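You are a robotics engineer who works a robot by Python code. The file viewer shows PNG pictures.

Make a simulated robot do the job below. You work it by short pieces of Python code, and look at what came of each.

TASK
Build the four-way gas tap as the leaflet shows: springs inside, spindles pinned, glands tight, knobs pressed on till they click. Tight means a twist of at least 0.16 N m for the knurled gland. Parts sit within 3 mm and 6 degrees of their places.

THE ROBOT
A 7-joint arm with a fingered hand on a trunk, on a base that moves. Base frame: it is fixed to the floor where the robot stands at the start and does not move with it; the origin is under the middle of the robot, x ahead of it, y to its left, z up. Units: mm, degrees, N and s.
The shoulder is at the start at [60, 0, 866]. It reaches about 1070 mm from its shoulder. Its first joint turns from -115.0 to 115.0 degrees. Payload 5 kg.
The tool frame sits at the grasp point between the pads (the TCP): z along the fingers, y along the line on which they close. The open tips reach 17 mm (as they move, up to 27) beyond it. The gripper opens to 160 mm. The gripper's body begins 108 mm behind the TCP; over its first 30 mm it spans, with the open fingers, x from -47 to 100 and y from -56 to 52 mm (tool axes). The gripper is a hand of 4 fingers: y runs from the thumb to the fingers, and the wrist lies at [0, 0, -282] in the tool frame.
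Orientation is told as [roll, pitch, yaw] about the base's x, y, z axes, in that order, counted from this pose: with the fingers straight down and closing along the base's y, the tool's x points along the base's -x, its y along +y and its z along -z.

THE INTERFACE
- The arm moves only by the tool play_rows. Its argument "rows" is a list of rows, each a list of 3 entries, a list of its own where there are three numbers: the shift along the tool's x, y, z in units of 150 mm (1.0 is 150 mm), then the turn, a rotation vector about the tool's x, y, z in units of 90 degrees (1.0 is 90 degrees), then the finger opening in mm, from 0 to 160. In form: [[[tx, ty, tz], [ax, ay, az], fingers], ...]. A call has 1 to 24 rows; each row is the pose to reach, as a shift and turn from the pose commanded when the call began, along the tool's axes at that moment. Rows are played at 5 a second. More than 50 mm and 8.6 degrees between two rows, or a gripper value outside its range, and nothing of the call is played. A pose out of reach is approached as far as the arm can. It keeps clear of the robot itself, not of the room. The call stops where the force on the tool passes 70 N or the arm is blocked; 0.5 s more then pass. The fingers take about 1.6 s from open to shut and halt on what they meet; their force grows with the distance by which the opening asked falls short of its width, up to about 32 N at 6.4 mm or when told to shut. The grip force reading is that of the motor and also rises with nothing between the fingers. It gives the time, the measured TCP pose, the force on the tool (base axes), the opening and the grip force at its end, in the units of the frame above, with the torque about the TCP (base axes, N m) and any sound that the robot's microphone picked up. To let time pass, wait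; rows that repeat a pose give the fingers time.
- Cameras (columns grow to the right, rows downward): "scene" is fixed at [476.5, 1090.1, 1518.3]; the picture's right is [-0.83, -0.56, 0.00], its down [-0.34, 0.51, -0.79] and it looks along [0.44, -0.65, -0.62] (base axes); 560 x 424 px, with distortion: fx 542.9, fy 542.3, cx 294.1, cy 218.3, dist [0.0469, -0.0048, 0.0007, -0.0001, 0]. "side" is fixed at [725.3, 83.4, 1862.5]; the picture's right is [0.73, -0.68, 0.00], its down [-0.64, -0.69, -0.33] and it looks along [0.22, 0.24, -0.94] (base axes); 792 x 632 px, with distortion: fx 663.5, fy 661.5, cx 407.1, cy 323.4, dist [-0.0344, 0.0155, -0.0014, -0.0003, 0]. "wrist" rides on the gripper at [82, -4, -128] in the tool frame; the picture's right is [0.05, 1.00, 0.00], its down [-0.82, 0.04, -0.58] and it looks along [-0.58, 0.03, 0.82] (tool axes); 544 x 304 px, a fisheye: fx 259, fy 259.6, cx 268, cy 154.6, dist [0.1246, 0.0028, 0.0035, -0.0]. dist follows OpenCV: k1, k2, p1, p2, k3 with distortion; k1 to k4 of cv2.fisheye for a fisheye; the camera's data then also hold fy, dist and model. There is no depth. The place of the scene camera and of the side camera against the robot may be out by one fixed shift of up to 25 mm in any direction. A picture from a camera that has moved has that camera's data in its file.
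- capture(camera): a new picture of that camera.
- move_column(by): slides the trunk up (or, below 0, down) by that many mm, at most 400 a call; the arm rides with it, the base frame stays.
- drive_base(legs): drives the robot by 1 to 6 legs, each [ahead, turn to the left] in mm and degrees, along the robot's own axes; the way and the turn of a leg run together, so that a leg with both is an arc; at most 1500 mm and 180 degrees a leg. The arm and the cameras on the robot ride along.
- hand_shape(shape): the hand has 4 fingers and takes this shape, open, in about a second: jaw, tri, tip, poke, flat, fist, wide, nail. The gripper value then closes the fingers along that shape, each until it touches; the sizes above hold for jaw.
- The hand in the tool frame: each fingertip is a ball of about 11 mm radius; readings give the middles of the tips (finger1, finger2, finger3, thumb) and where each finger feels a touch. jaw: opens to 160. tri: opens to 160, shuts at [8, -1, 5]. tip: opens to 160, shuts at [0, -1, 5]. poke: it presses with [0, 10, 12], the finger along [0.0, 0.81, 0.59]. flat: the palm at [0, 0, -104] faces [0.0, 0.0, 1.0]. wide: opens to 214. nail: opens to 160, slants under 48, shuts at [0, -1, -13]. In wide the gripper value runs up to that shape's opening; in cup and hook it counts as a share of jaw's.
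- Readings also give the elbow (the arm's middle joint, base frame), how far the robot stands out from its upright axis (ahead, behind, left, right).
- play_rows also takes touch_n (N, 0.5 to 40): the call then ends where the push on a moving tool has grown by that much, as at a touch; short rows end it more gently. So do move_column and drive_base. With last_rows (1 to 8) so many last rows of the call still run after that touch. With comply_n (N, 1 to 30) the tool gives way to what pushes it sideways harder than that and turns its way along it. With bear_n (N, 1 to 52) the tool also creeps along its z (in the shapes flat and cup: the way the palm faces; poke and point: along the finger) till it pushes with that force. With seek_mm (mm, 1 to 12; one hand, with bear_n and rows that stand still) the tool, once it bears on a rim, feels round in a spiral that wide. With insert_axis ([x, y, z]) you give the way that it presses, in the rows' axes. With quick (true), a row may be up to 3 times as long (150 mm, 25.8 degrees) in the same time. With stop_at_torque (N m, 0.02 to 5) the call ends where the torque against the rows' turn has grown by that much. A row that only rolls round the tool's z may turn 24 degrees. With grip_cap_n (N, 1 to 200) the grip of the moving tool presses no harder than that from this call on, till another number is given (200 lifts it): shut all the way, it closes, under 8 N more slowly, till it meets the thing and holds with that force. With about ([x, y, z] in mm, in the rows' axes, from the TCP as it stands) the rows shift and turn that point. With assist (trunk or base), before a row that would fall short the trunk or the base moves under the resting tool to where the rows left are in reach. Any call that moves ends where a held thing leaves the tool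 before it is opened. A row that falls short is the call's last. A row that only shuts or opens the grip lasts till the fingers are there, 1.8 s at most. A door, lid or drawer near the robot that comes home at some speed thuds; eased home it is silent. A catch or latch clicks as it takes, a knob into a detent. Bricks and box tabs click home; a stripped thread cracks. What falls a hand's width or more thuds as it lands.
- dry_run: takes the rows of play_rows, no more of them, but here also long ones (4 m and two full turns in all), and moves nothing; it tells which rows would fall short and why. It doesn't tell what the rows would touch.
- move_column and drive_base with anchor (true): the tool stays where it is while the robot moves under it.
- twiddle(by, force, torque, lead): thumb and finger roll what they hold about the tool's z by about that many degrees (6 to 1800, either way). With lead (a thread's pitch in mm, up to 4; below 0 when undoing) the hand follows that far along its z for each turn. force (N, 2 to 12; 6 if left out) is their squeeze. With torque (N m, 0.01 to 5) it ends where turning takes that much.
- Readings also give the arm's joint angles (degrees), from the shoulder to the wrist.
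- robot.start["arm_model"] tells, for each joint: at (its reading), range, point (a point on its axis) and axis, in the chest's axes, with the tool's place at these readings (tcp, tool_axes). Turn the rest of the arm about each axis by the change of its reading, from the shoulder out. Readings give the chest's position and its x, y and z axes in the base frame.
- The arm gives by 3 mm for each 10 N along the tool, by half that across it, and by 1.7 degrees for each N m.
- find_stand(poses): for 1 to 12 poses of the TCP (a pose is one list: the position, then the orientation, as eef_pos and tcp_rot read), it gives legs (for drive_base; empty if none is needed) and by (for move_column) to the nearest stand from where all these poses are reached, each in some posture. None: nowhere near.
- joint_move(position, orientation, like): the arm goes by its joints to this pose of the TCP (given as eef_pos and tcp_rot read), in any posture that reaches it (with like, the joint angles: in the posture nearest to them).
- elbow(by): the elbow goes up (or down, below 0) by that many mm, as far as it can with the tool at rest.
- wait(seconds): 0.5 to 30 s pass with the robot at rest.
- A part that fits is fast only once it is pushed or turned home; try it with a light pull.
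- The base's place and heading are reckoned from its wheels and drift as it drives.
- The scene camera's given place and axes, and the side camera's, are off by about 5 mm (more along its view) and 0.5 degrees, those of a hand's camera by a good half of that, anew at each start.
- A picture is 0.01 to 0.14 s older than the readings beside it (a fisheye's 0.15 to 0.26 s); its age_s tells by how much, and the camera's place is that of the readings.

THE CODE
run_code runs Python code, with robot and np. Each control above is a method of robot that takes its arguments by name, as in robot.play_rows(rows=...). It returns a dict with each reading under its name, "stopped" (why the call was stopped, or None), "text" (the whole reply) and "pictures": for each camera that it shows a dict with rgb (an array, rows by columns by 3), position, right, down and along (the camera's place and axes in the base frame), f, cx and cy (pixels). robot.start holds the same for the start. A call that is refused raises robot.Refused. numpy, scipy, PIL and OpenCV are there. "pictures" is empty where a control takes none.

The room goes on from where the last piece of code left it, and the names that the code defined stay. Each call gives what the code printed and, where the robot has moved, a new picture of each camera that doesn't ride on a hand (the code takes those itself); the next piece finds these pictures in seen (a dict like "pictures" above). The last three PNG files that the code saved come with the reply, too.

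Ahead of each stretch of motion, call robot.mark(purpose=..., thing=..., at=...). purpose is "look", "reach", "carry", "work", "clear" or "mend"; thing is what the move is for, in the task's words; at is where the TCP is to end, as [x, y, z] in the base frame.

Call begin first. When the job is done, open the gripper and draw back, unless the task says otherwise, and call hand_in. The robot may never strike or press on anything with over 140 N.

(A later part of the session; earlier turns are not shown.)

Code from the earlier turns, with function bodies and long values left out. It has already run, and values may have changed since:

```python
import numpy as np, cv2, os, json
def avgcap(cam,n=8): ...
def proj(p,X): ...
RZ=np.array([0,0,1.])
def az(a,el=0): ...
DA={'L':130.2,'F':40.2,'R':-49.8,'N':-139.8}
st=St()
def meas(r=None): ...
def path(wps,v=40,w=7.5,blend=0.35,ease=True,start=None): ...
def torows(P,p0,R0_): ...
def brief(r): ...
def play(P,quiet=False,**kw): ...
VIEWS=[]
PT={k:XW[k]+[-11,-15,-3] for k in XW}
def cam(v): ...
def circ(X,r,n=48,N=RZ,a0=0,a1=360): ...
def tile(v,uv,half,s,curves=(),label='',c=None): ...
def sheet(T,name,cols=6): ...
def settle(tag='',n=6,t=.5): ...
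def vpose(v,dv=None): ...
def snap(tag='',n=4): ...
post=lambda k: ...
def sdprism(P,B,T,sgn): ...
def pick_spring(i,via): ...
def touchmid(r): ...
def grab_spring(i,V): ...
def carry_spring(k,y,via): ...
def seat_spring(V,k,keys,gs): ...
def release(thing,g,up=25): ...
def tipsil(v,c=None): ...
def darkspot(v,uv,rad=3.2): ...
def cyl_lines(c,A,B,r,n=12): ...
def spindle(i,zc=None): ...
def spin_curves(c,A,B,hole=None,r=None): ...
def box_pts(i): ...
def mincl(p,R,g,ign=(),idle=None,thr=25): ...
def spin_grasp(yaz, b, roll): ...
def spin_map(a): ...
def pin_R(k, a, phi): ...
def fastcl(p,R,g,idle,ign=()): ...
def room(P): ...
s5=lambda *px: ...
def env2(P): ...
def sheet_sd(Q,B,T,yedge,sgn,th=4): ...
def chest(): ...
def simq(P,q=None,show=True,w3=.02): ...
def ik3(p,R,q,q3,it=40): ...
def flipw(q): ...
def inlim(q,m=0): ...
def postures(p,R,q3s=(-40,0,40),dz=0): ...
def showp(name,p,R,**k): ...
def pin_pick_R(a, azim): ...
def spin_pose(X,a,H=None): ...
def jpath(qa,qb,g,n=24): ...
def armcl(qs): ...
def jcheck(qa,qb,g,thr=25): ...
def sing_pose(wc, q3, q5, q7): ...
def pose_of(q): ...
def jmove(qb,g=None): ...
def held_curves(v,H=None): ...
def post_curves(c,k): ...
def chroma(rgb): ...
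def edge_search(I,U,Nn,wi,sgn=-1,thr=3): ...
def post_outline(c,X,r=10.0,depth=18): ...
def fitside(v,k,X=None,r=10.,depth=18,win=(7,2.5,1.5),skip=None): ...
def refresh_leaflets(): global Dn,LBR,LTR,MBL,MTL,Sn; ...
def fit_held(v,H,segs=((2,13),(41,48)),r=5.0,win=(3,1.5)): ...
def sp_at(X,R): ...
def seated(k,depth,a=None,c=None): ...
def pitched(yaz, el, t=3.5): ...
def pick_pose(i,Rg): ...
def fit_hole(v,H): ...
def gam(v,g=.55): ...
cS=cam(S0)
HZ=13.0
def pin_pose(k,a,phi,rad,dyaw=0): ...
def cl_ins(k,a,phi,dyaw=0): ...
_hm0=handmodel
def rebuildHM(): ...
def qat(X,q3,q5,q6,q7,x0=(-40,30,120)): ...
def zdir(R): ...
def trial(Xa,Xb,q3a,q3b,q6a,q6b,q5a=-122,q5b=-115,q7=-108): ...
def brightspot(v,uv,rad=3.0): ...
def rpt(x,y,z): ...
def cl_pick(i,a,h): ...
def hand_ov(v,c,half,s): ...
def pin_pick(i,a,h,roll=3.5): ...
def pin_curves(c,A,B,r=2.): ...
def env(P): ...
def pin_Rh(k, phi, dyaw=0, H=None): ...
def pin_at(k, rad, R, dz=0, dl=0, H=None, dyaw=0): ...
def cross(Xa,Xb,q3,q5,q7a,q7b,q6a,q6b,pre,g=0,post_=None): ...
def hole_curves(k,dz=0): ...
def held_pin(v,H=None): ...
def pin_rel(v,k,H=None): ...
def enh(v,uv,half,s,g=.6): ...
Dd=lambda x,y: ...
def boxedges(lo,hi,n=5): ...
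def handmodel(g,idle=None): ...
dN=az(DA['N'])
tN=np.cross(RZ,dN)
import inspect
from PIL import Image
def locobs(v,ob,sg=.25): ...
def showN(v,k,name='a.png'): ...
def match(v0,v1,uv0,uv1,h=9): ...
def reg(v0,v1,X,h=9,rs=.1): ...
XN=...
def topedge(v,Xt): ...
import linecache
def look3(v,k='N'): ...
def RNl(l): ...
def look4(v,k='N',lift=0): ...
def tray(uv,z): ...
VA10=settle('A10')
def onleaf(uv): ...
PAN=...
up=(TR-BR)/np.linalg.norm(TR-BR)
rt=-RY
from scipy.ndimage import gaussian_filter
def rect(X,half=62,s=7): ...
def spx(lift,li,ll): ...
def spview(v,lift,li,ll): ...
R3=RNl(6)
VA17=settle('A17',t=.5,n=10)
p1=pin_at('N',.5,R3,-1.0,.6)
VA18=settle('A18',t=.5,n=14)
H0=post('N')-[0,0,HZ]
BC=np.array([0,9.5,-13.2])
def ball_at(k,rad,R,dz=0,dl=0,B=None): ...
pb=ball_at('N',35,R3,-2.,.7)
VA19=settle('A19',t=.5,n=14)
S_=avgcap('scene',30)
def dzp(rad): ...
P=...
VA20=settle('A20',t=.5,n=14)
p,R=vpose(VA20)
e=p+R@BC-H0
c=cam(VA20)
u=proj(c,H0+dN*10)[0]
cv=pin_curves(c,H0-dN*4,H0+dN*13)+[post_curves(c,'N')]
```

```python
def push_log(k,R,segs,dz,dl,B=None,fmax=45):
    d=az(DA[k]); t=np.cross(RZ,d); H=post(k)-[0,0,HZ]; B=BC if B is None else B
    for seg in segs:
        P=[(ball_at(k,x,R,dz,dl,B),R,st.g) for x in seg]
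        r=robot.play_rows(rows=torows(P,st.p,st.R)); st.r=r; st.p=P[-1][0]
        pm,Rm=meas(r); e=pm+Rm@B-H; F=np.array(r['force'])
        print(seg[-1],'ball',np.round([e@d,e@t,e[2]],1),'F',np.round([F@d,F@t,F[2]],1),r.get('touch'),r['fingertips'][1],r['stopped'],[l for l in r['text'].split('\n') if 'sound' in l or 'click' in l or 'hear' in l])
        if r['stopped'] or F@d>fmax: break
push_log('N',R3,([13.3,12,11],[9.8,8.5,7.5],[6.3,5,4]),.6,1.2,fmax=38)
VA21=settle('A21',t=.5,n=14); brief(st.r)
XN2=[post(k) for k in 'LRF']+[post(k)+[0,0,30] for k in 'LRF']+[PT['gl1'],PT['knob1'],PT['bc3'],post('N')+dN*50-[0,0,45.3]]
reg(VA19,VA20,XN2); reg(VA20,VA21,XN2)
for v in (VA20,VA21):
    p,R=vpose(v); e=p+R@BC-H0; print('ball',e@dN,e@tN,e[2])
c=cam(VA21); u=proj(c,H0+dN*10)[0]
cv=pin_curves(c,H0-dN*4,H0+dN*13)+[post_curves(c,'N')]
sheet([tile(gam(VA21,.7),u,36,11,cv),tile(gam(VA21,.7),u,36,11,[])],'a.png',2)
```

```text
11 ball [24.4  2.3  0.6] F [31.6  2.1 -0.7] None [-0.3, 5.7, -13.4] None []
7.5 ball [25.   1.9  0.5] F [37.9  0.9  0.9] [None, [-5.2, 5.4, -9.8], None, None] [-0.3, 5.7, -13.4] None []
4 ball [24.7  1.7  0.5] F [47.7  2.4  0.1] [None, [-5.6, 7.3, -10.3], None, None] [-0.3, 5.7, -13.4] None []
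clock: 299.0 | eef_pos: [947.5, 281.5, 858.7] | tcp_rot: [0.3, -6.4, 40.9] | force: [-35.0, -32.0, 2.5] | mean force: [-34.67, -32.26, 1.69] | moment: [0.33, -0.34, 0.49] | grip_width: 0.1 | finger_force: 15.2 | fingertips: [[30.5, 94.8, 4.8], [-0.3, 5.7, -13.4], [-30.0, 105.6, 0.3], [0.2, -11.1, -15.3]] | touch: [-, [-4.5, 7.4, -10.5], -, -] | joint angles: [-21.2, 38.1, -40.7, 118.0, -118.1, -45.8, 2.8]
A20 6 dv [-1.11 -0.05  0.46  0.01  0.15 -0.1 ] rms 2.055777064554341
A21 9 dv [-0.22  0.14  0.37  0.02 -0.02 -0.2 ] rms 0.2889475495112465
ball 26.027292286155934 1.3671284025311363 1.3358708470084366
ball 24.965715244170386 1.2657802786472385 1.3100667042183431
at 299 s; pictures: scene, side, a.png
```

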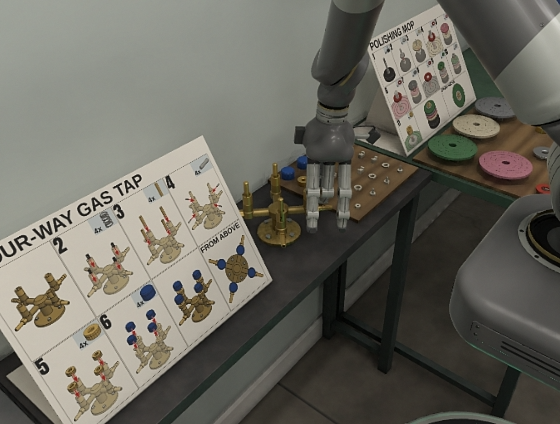

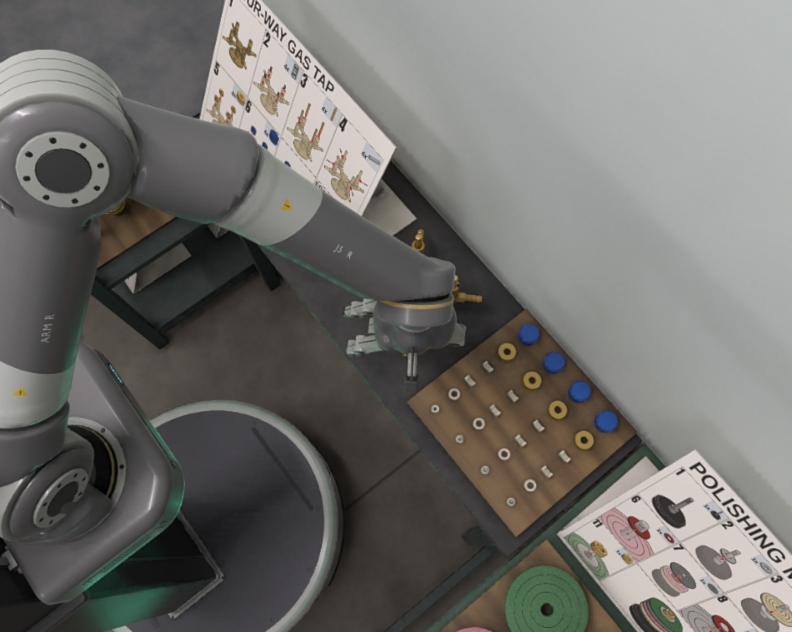

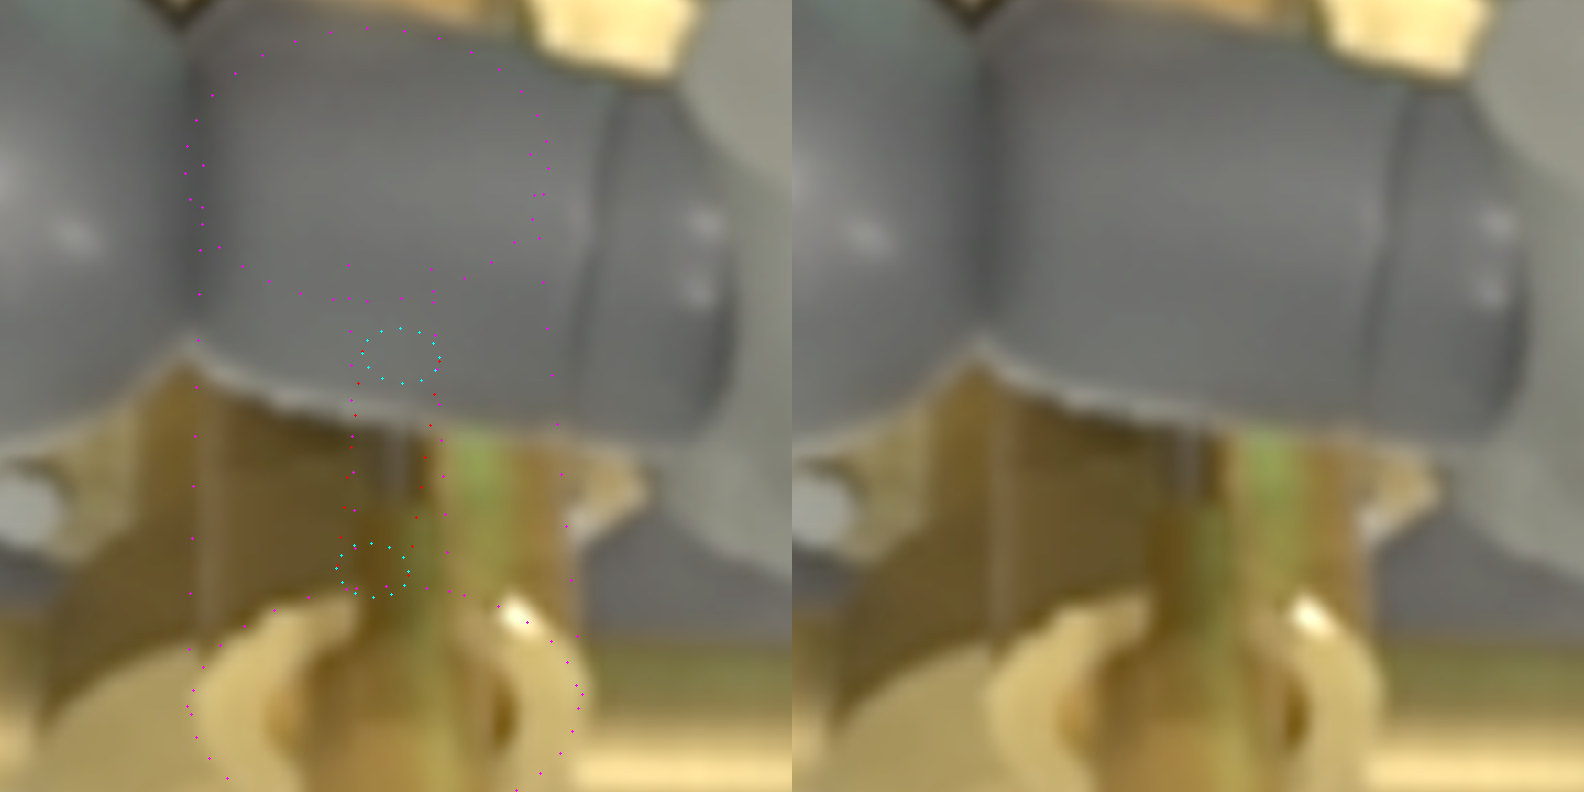

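```python
pb=ball_at('N',36,R3,-1.,1.)
robot.mark(purpose='clear',thing='pin 1',at=[float(x) for x in pb])
r=play(path([(pb,R3,0)],v=9))
VA22=settle('A22',t=.5,n=14); brief(st.r); S_=avgcap('scene',30)
reg(VA19,VA22,XN2); p,R=vpose(VA22)
c=cam(VA22); u=proj(c,H0+dN*12)[0]
cv=[circ(H0+dN*x,2,16,dN) for x in (13,16,19)]+[post_curves(c,'N')]
sheet([tile(gam(VA22,.7),u,30,13,cv),tile(gam(VA22,.7),u,30,13,[])],'a.png',2)
```

```text
err [-0.17  0.39 -0.74] 0.38
clock: 300.9 | eef_pos: [938.1, 274.8, 856.1] | tcp_rot: [-0.1, -5.7, 40.4] | force: [0.6, -1.0, -1.0] | moment: [0.04, -0.01, 0.0] | grip_width: 0.1 | finger_force: 14.6 | fingertips: [[30.5, 94.8, 4.8], [0.7, 5.8, -12.2], [-30.0, 105.6, 0.3], [0.2, -11.1, -15.3]] | joint angles: [-20.8, 37.5, -41.3, 119.7, -118.0, -44.6, 0.8] | joints allow a turn about the tool's z of: [170.0, -200.0]
clock: 301.4 | eef_pos: [939.2, 275.5, 856.7] | tcp_rot: [-0.1, -5.7, 40.4] | force: [0.7, -0.8, 0.7] | mean force: [0.2, -0.22, -0.28] | moment: [0.0, 0.01, 0.03] | grip_width: 0.1 | finger_force: 14.9 | fingertips: [[30.5, 94.8, 4.8], [0.7, 5.8, -12.2], [-30.0, 105.6, 0.3], [0.2, -11.1, -15.3]] | joint angles: [-20.9, 37.5, -41.3, 119.7, -118.0, -44.6, 1.0]
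A22 7 dv [-0.59 -0.54  1.15  0.02  0.04 -0.03] rms 0.45221491109279266
at 301 s; pictures: scene, side, a.png
```

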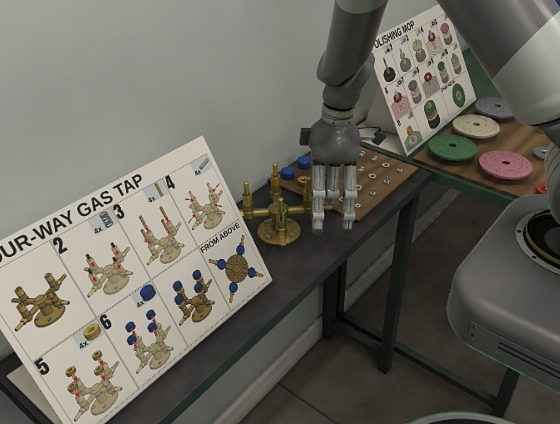

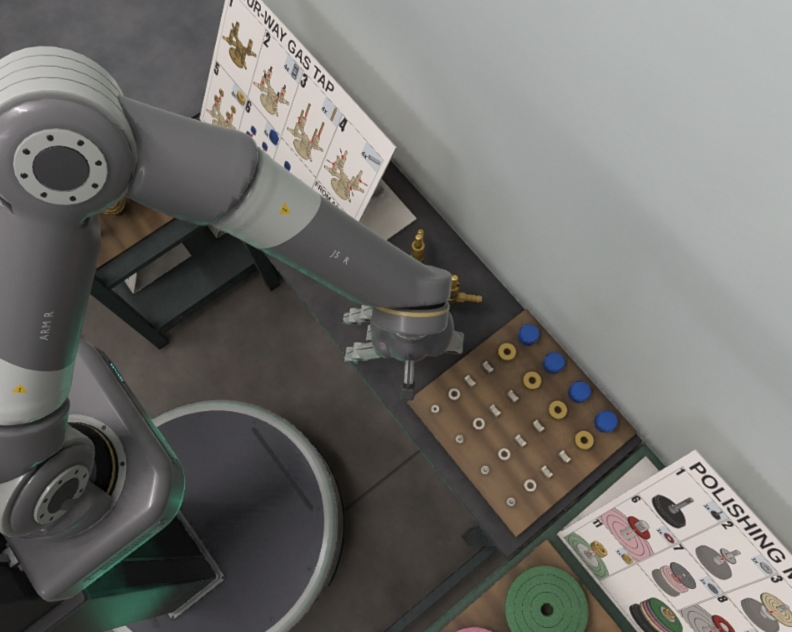

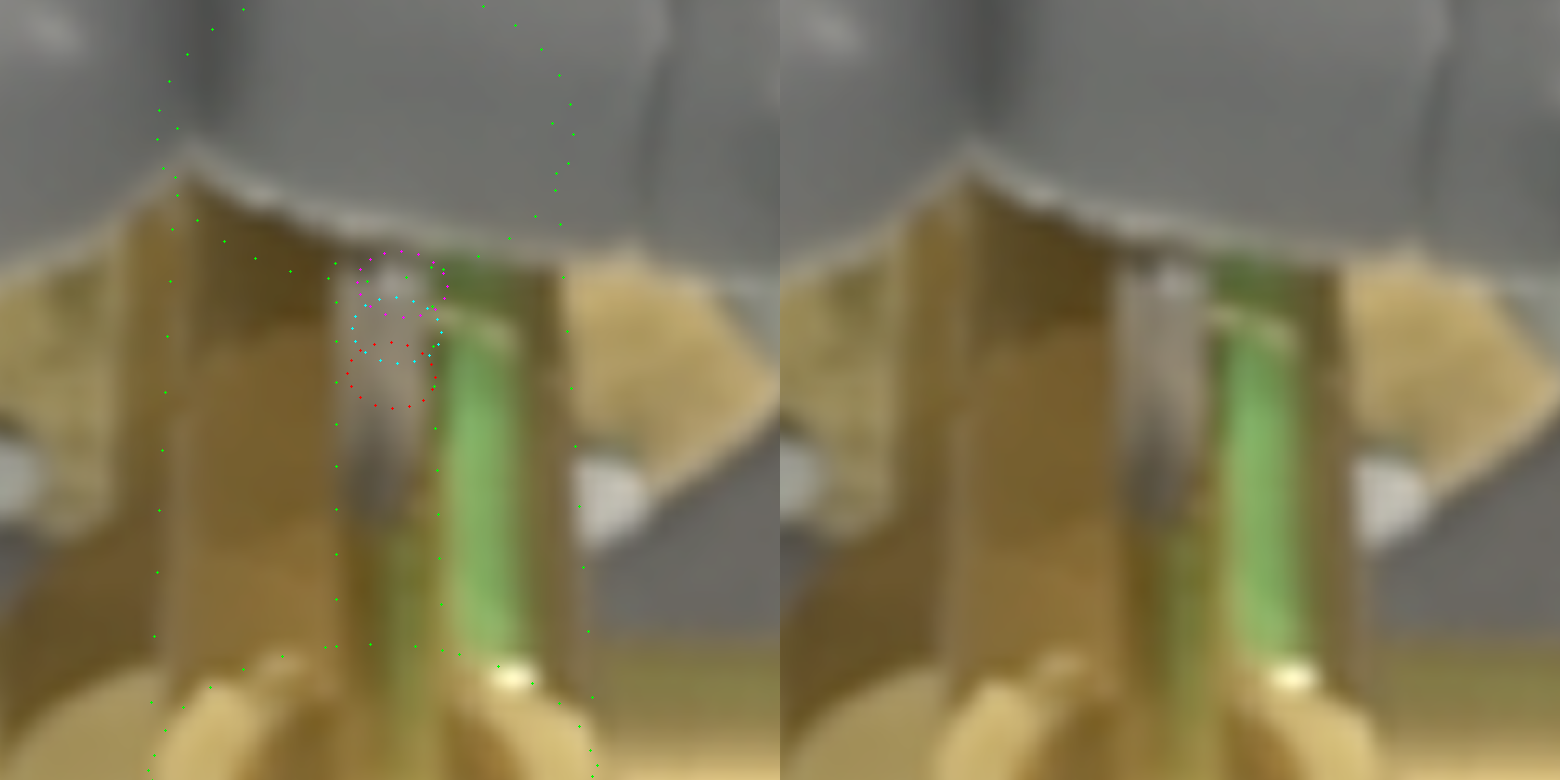

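```python
T=[]
for i in (20,21,29,30,38,39,45,46,47,22,27,31):
    v=VIEWS[i]; T.append(tile(gam(v,.8),np.array([262.,140]),60,3.6,[],f"{i} {v['tag']}"))
sheet(T,'a.png',4)
```

```text
at 301 s; pictures: a.png
```

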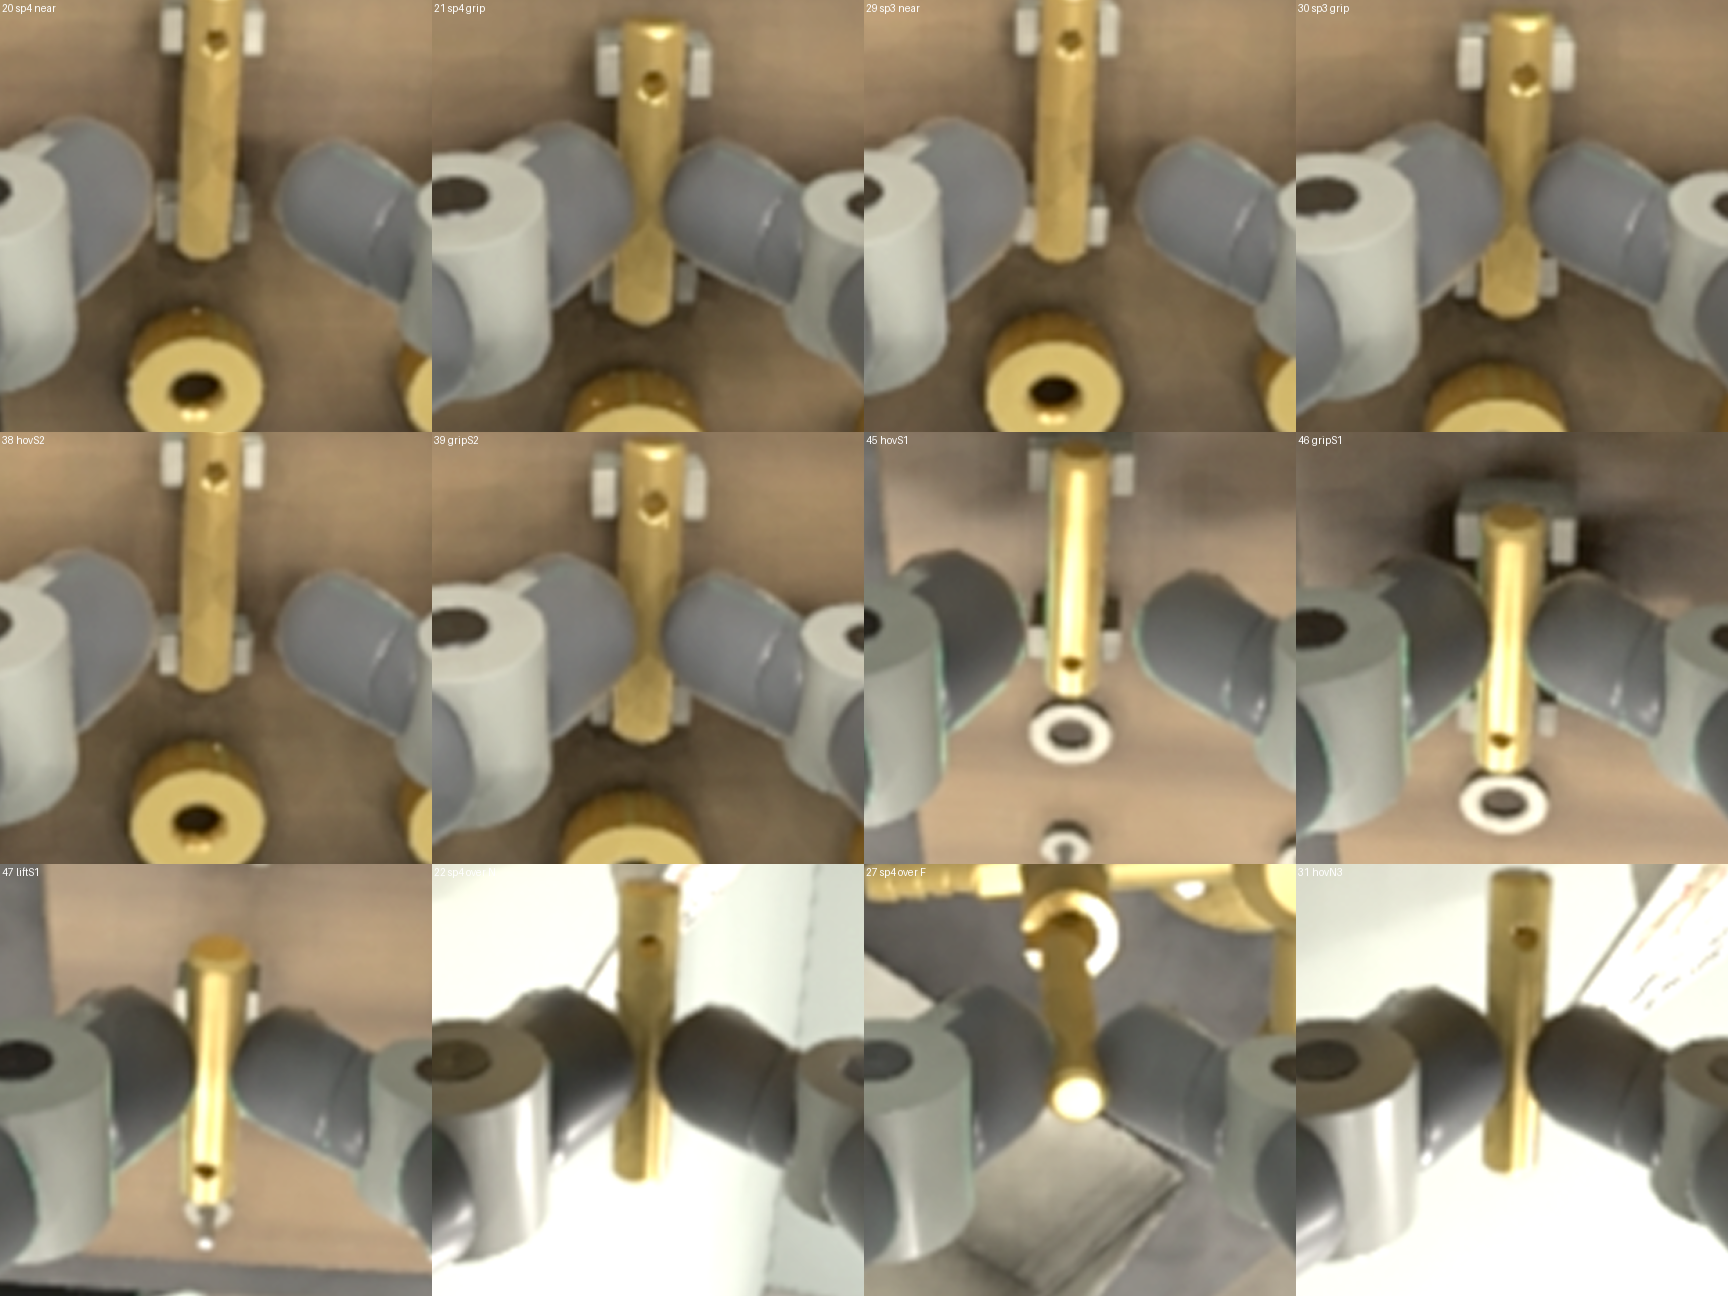

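```python
S_=avgcap('scene',60); D_=avgcap('side',60)
def rect2(X,img,c,half=32,s=13,sh=.4):
    n=int(2*half*s); a,b=np.meshgrid(np.linspace(-half,half,n),np.linspace(half,-half,n))
    U=proj(c,(X+a[...,None]*rt+b[...,None]*up).reshape(-1,3)).reshape(n,n,2).astype(np.float32)
    I=img.astype(np.float32); I=I+sh*(I-gaussian_filter(I,(.9,.9,0)))
    return Image.fromarray(np.clip(cv2.remap(I,U[...,0],U[...,1],cv2.INTER_CUBIC)*1.2,0,255).astype('uint8'))
T=[rect2(PAN['p5']-rt*22+up*5,S_['rgb'],cS,22,13),rect2(PAN['p5']+rt*30+up*18,S_['rgb'],cS,22,13),rect2(PAN['p6']-rt*22-up*0,S_['rgb'],cS,22,13),
   rect2(PAN['p7']-rt*25-up*5,S_['rgb'],cS,22,13),rect2(PAN['p7']+rt*27+up*12,S_['rgb'],cS,22,13),rect2(PAN['top'],S_['rgb'],cS,52,5.5)]
sheet(T,'a.png',3)
T=[tile(VIEWS[i],np.array([262.,140])-60+np.array(u)/3.6,11,19,[],str(i)) for i,u in((21,(221,85)),(30,(229,78)),(39,(222,72)),(22,(217,82)),(31,(229,73)),(20,(216,42)),(45,(208,231)),(46,(205,308)))]
sheet(T,'b.png',4)
```

```text
at 301 s; pictures: a.png, b.png
```

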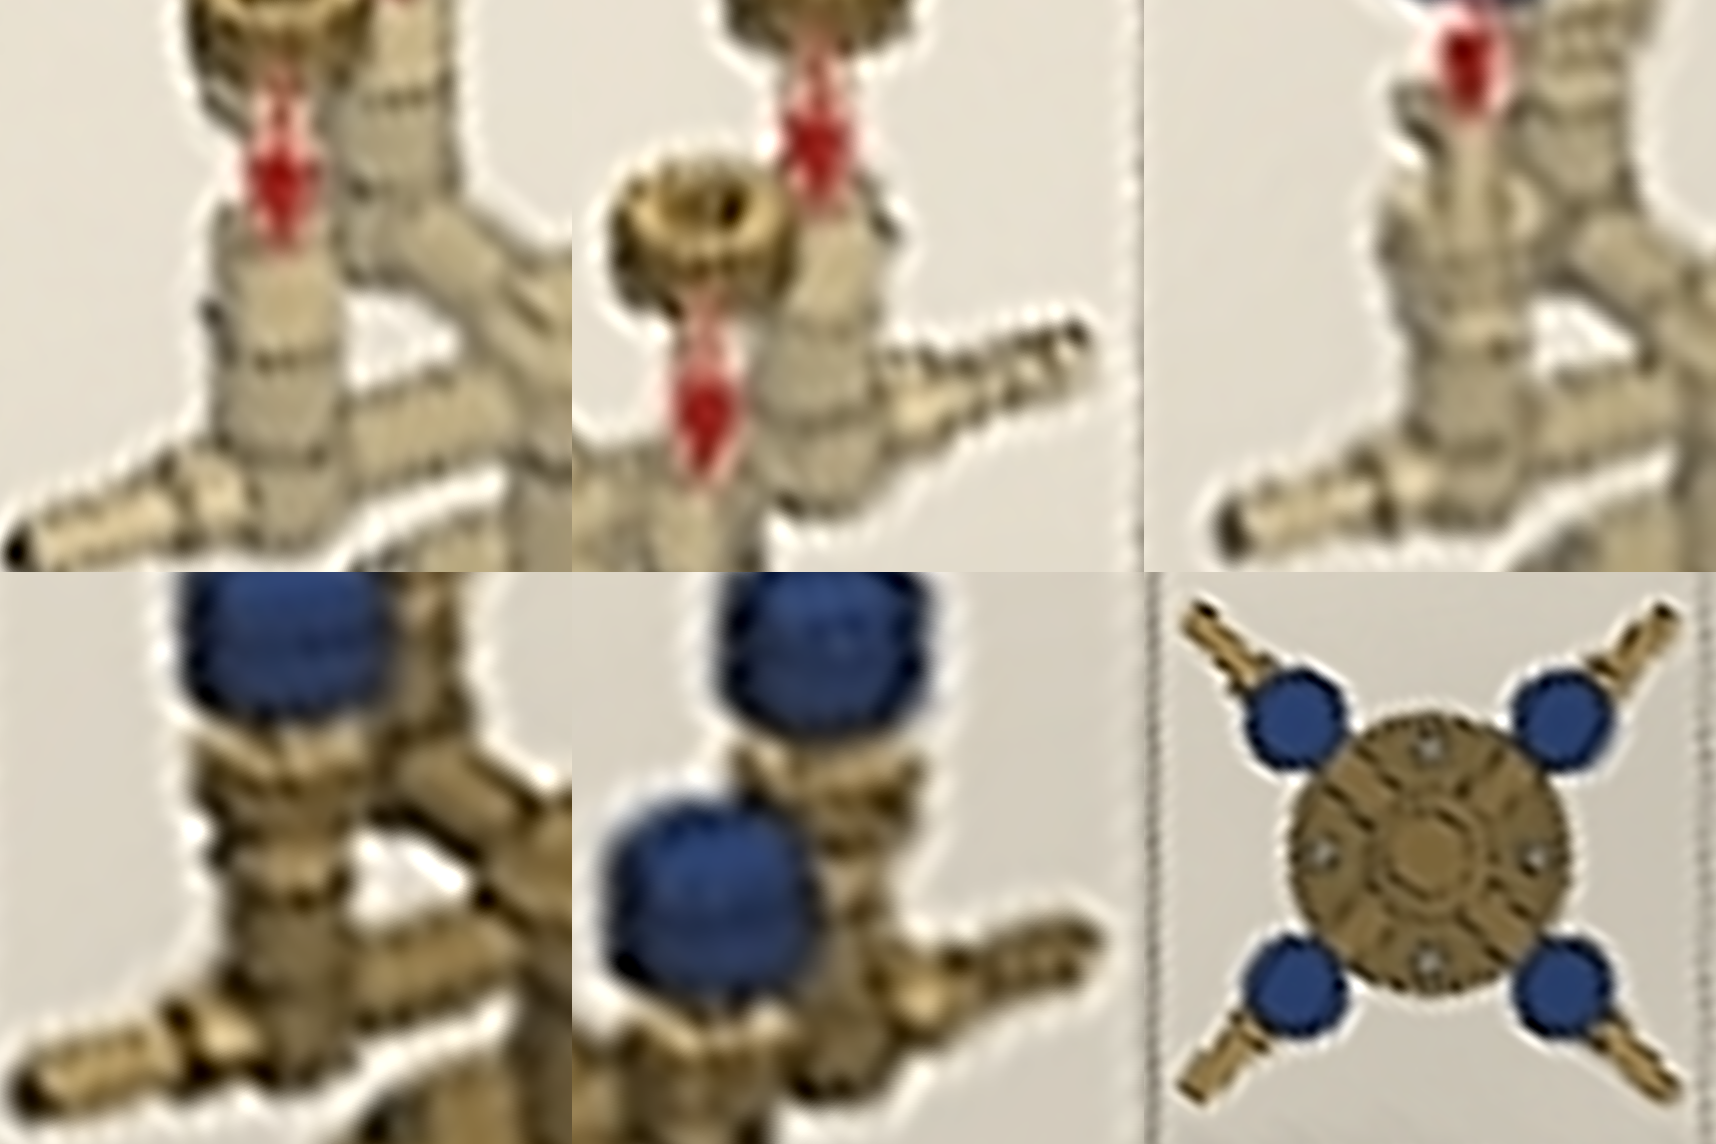

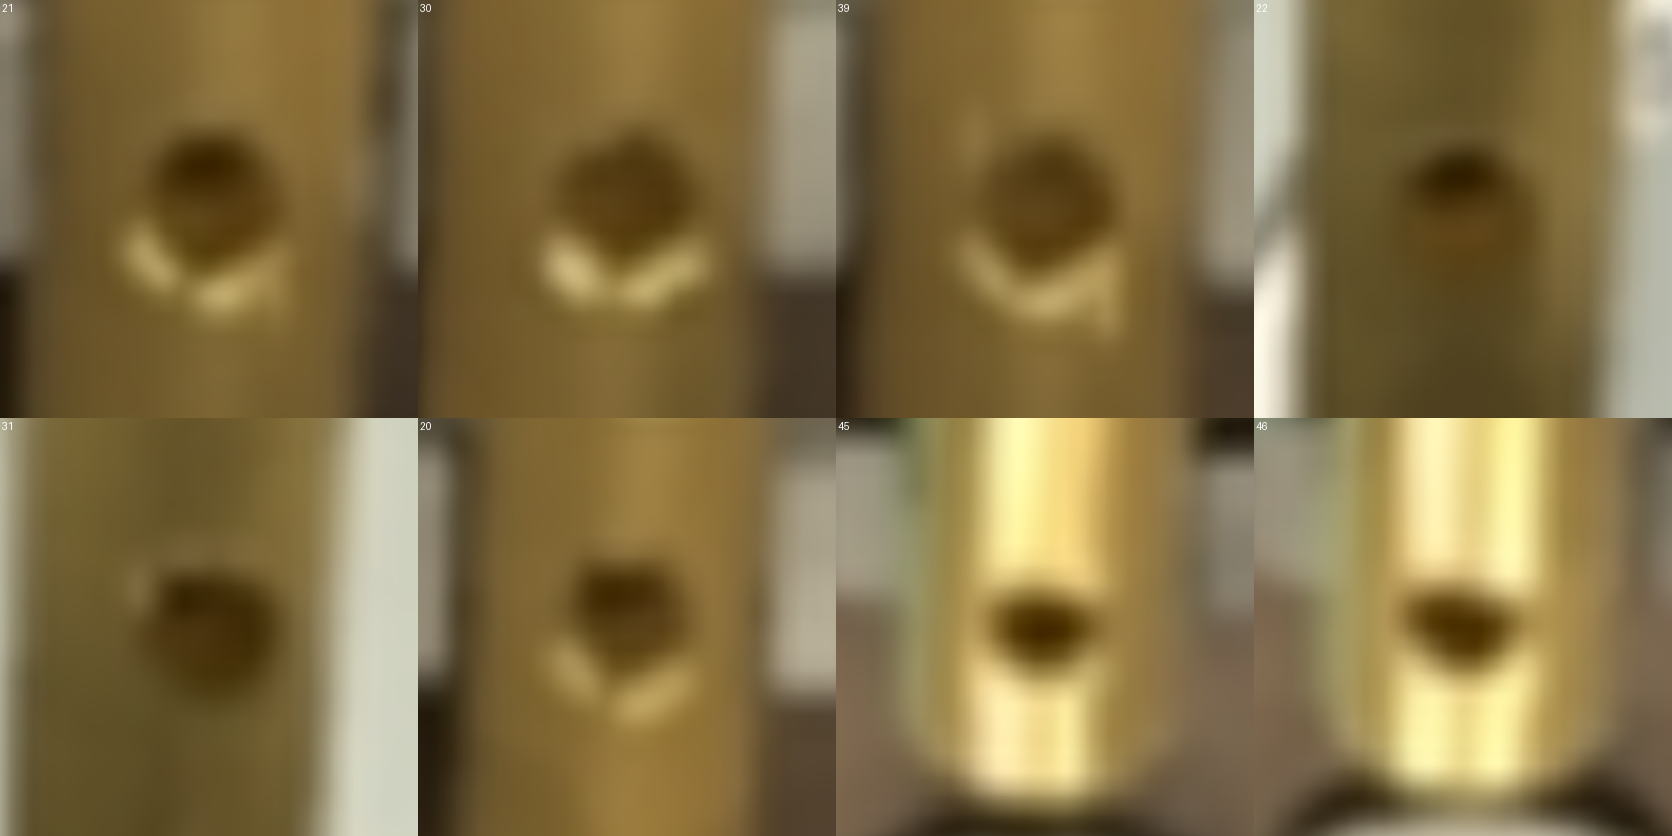

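```python
def fline(k,n=3):
    d=az(DA[k]); t=np.cross(RZ,d); H=post(k)-[0,0,HZ]; F=[];M=[];Pp=[]
    for i in range(n):
        r=robot.wait(seconds=.5); st.r=r; F.append(r['mean force']); M.append(r['moment']); Pp.append(meas(r)[0])
    F=np.mean(F,0); M=np.mean(M,0)*1000; p=np.mean(Pp,0); r0=np.cross(F,M)/(F@F); X=p+r0-H; u=F/np.linalg.norm(F)
    out=[]
    for rad in (19,4):
        Y=X+u*(rad-X@d)/(u@d); out.append(np.round([Y@t,Y[2]],1).tolist())
    print('F',np.round([F@d,F@t,F[2]],1),'line (lat,dz) at 19 and 4:',out,r.get('touch'))
robot.mark(purpose='work',thing='pin 1, pressing it home',at=[float(x) for x in ball_at('N',21,R3,0,.3)])
W=[(ball_at('N',32,R3,-3.2,.6),R3,0),(ball_at('N',28.5,R3,-3.0,.5),R3,0),(ball_at('N',26.5,R3,0.2,.2),R3,0),(ball_at('N',21.5,R3,.4,.1),R3,0)]
r=play(path(W,v=1.6,blend=.2),quiet=True); st.p=W[-1][0]; st.R=R3
fline('N',3)
VA23=snap('A23',n=14); brief(st.r)
reg(VA20,VA23,XN2); p,R=vpose(VA23); e=p+R@BC-H0; print('ball',e@dN,e@tN,e[2])
def pview(v):
    c=cam(v); u=proj(c,H0+dN*8)[0]; return tile(gam(v,.6),u,26,11,pin_curves(c,H0+dN*4.5,H0+dN*19.8)+[post_curves(c,'N')],v['tag'])
sheet([pview(VA20),pview(VA21),pview(VA23)],'a.png',3)
```

```text
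F [ 9.6  0.1 -0.3] line (lat,dz) at 19 and 4: [[-0.7, -0.1], [-0.9, 0.3]] None
clock: 305.9 | eef_pos: [946.6, 283.7, 858.5] | tcp_rot: [0.0, -5.9, 40.6] | force: [-7.7, -6.1, -1.1] | mean force: [-6.75, -6.65, 0.2] | moment: [0.07, -0.11, 0.08] | grip_width: 0.1 | finger_force: 14.5 | fingertips: [[30.5, 94.8, 4.8], [0.7, 5.8, -12.2], [-30.0, 105.6, 0.3], [0.2, -11.1, -15.3]] | joint angles: [-21.9, 37.9, -41.2, 118.7, -118.2, -45.2, 2.7]
A23 8 dv [-0.89 -0.27  0.11  0.    0.08 -0.26] rms 0.42036417205401055
ball 24.90475776778776 -0.8561397054768034 0.6814304036741987
at 306 s; pictures: scene, side, a.png
```

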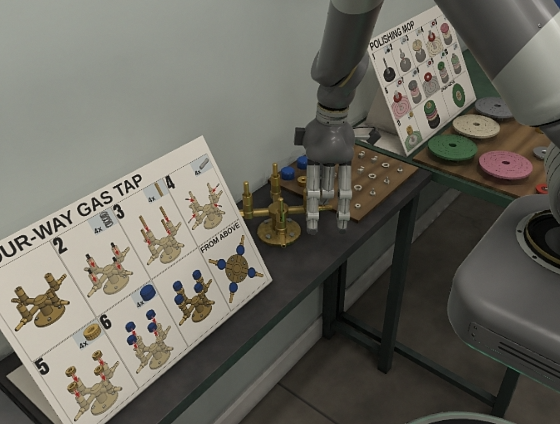

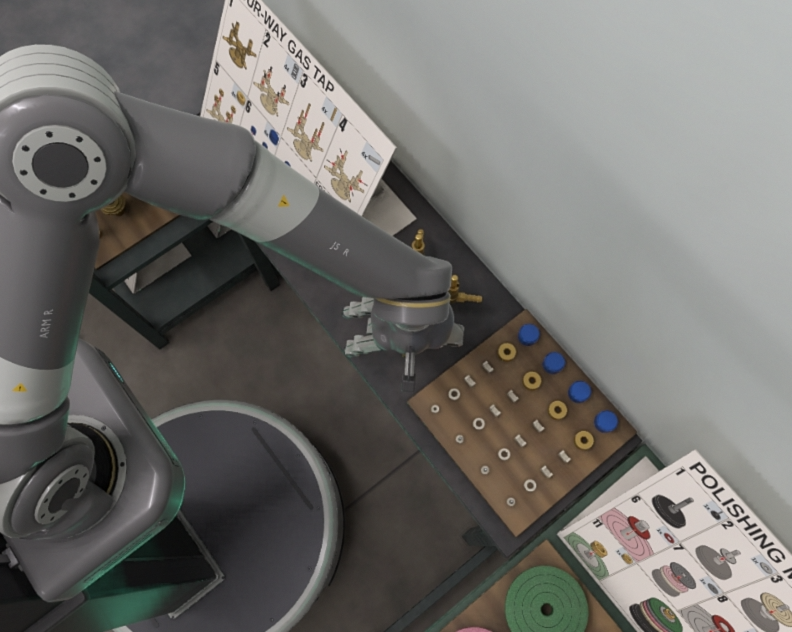

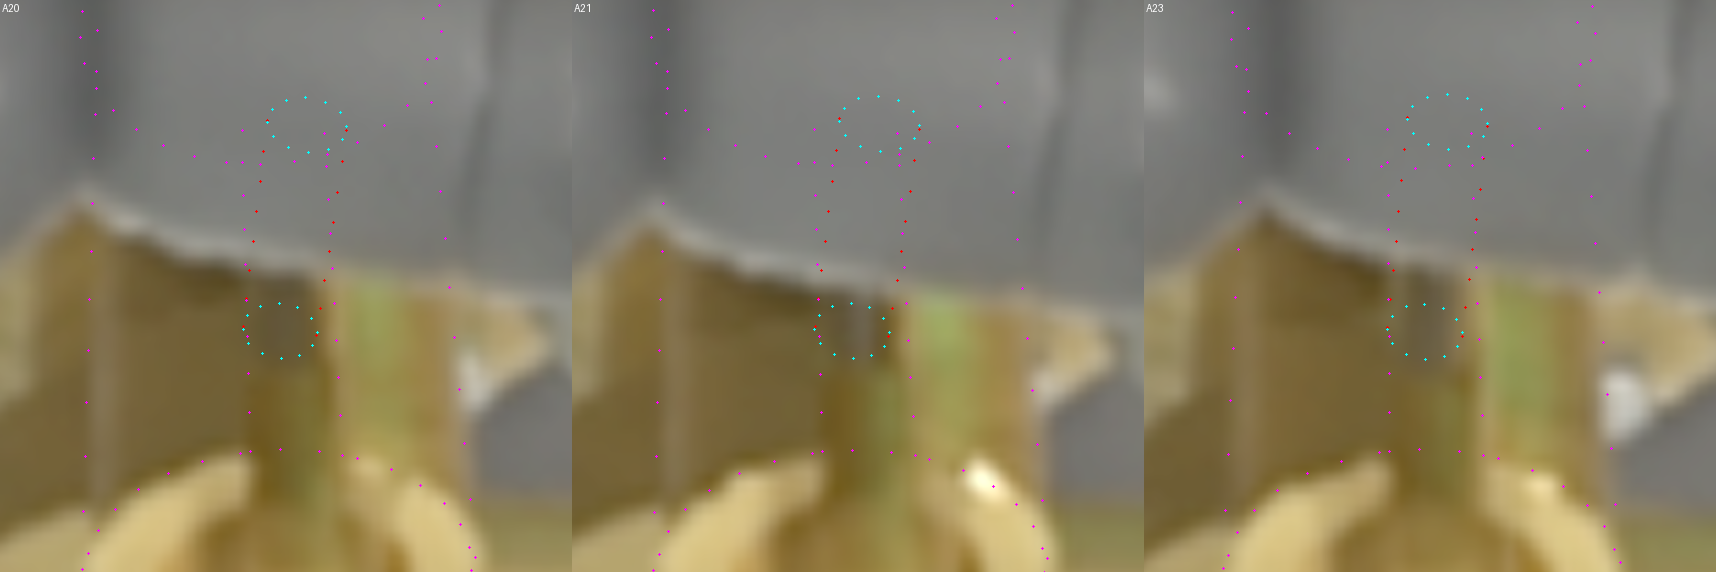

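```python
push_log('N',R3,([20.5,19.3,18.3],[17.2,16,15],[13.8,12.5,11.5],[10.3,9,8],[6.8,5.5,4.5]),.7,.5,fmax=27)
fline('N',2)
VA24=snap('A24',n=14); brief(st.r)
reg(VA23,VA24,XN2); p,R=vpose(VA24); e=p+R@BC-H0; print('ball',e@dN,e@tN,e[2])
```

```text
18.3 ball [21.  -0.6 -0.8] F [ 9.6 -0.6 -0.4] None [0.7, 5.8, -12.2] None ['heard: snap']
15 ball [20.1 -0.   0.9] F [13.8 -0.1 -0.1] None [0.7, 5.8, -12.2] None []
11.5 ball [19.4 -0.   0.7] F [20.8 -0.  -0.7] None [0.7, 5.8, -12.2] None []
8 ball [20.1 -0.7 -0.8] F [27.1  0.4 -1.4] [None, [-4.8, 5.1, -13.8], None, None] [0.7, 5.8, -12.2] None []
F [27.7  0.8 -1.2] line (lat,dz) at 19 and 4: [[0.6, -1.2], [0.1, -0.5]] [None, [-5.3, 5.1, -14.1], None, None]
clock: 310.6 | eef_pos: [949.3, 286.1, 857.0] | tcp_rot: [0.1, -6.0, 40.6] | force: [-21.2, -17.8, -1.1] | mean force: [-20.87, -18.44, -1.32] | moment: [0.24, -0.28, 0.24] | grip_width: 0.1 | finger_force: 15.0 | fingertips: [[30.5, 94.8, 4.8], [0.7, 5.8, -12.2], [-30.0, 105.6, 0.3], [0.2, -11.1, -15.3]] | touch: [-, [-5.3, 5.1, -14.1], -, -] | joint angles: [-22.2, 38.2, -41.1, 118.0, -118.2, -45.5, 3.7]
A24 9 dv [-0.45  0.15  0.28  0.03 -0.11 -0.19] rms 1.254444451446804
ball 19.74309481884494 -0.7936770083532056 0.6446662450077838
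at 311 s; pictures: scene, side
```

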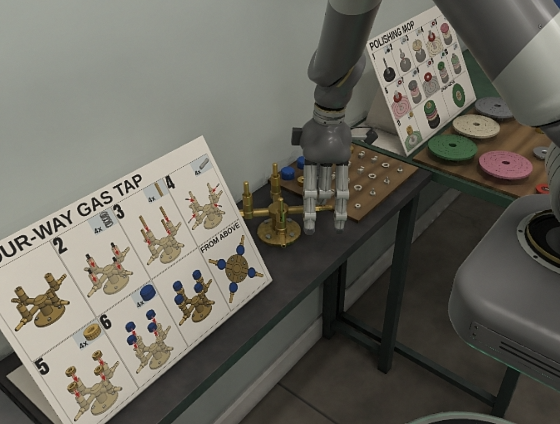

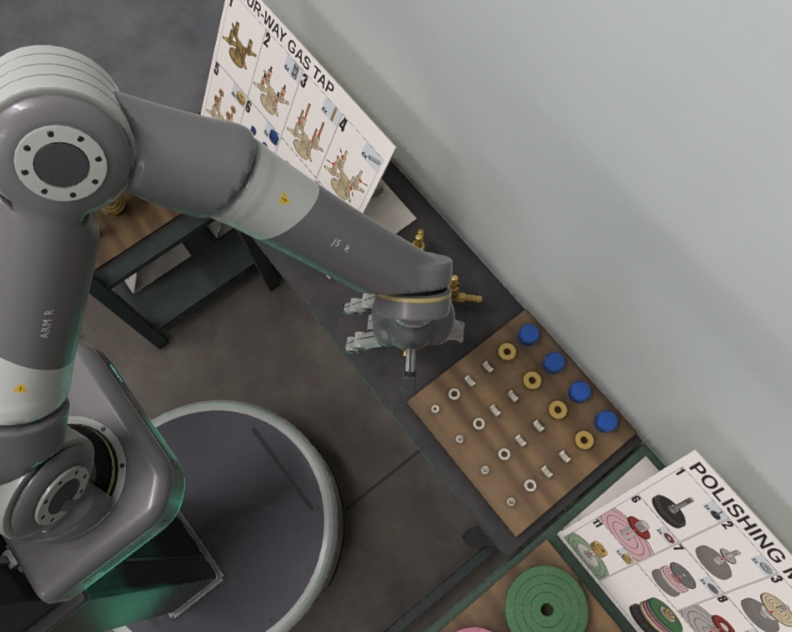

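```python
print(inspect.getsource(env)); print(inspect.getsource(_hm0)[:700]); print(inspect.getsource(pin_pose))
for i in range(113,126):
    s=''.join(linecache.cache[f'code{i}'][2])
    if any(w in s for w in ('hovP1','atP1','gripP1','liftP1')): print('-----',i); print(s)
print('-----137'); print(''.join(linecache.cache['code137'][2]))
for i in (50,51,52,53,54): print(VIEWS[i]['tag'],VIEWS[i]['r']['eef_pos'],VIEWS[i]['r']['joint angles'],VIEWS[i]['r']['fingertips'])
for k in PT:
    if k[:4] in('pinh','knob') or k[:2]=='gl': print(k,PT[k],room(PT[k]))
for k in 'FRLN': print(k,room(post(k)))
print(robot.start['arm_model'])
```

```text
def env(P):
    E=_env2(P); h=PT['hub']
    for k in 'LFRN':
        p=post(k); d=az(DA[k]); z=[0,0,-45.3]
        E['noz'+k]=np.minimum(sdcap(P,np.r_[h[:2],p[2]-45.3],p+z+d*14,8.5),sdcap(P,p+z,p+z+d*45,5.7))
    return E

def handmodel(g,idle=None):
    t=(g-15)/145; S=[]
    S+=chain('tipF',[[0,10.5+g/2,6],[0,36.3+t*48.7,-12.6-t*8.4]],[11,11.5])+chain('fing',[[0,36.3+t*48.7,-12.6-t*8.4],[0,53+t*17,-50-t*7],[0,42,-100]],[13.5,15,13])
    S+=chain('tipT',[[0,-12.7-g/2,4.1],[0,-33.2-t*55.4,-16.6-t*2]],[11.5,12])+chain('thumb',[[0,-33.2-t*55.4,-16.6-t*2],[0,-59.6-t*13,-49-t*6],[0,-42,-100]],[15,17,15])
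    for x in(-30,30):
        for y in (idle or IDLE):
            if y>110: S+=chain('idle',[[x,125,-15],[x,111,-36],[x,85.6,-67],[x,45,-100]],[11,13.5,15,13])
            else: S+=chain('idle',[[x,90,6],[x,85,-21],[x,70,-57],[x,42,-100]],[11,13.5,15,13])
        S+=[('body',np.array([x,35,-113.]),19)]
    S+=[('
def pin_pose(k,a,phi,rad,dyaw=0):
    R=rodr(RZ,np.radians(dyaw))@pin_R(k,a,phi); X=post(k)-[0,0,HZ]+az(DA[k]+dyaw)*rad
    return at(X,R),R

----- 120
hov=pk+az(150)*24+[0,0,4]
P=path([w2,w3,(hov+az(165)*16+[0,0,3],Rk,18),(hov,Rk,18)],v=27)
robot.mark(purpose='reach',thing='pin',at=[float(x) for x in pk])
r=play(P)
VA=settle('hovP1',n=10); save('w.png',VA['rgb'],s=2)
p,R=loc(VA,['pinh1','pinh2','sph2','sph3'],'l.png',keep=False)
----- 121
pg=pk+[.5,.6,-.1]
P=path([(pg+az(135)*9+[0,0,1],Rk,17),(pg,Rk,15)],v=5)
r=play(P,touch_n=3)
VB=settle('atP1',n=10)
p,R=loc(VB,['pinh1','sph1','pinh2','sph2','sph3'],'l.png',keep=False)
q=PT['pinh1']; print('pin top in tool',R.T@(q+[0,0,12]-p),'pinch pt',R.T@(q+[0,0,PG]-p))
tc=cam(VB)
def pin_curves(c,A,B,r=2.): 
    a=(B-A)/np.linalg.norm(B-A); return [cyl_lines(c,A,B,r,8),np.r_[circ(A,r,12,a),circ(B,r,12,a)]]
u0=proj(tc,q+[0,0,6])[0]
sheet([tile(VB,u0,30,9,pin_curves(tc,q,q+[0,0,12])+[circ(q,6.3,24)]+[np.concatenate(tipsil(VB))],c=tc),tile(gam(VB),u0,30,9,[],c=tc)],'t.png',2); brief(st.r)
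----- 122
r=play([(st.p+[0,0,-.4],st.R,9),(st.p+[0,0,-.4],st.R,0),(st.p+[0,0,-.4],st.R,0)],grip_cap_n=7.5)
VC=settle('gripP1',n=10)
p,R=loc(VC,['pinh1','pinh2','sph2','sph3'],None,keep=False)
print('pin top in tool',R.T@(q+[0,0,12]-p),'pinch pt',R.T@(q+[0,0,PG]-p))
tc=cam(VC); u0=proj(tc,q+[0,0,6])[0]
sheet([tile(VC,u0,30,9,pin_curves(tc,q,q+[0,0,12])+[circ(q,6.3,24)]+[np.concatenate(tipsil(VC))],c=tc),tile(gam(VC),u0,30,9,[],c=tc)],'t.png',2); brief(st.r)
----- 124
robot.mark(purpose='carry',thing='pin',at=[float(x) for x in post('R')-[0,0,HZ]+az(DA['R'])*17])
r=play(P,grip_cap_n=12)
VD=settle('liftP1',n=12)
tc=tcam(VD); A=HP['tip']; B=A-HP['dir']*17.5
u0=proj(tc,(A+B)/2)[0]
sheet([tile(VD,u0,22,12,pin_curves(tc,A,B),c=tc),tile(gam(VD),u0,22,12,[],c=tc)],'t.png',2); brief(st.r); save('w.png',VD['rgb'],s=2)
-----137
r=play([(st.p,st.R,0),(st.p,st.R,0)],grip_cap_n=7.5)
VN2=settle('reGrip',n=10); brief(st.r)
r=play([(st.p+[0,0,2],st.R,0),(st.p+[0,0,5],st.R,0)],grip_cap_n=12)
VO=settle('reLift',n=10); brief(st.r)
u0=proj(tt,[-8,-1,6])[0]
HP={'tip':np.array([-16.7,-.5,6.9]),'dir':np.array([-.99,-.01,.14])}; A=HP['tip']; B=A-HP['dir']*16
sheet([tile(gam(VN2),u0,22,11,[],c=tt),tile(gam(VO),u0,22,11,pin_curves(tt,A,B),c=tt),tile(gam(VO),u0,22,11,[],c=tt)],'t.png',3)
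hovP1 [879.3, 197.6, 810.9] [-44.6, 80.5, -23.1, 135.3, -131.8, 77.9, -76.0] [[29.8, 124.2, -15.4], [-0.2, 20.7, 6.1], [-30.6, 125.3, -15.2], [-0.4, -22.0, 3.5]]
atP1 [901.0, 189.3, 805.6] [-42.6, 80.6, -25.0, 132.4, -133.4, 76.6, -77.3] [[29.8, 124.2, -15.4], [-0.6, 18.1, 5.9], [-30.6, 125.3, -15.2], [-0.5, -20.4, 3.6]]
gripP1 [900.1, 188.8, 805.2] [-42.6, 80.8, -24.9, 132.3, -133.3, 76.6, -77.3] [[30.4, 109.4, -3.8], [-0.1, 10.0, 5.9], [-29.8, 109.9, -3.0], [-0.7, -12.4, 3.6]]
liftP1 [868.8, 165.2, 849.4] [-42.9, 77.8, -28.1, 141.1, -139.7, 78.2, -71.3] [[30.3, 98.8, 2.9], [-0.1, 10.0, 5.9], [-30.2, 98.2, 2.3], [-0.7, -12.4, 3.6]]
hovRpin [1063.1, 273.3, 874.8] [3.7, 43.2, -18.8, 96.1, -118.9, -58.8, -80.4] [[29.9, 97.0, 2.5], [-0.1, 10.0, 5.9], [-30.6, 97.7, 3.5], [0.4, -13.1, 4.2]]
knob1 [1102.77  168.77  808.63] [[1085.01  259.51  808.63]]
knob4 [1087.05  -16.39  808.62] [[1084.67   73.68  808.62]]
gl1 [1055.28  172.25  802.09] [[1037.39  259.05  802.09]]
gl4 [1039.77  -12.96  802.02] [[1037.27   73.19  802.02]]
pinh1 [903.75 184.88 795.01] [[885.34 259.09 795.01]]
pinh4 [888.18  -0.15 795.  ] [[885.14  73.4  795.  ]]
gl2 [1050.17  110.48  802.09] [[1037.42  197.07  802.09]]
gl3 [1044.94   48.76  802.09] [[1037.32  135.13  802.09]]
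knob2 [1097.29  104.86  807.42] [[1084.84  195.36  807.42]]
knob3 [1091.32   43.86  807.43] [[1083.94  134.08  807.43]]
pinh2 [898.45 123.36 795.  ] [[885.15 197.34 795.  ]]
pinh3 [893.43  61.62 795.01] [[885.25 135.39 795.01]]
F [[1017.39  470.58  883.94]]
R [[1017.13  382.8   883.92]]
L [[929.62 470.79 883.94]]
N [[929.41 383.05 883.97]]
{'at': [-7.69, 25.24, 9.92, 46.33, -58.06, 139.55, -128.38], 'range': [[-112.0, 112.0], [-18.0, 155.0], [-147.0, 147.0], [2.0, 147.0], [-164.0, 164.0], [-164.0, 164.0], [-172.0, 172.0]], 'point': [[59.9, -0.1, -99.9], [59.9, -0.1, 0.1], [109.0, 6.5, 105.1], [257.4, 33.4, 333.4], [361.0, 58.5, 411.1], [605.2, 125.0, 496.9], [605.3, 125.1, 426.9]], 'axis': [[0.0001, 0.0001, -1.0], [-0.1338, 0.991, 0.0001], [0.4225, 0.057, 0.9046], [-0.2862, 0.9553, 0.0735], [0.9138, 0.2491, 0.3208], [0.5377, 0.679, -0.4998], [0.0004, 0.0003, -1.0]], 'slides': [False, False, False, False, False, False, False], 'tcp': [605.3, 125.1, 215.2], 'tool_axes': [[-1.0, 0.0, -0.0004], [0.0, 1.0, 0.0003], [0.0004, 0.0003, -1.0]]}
at 311 s; pictures: none, as the robot has not moved
```

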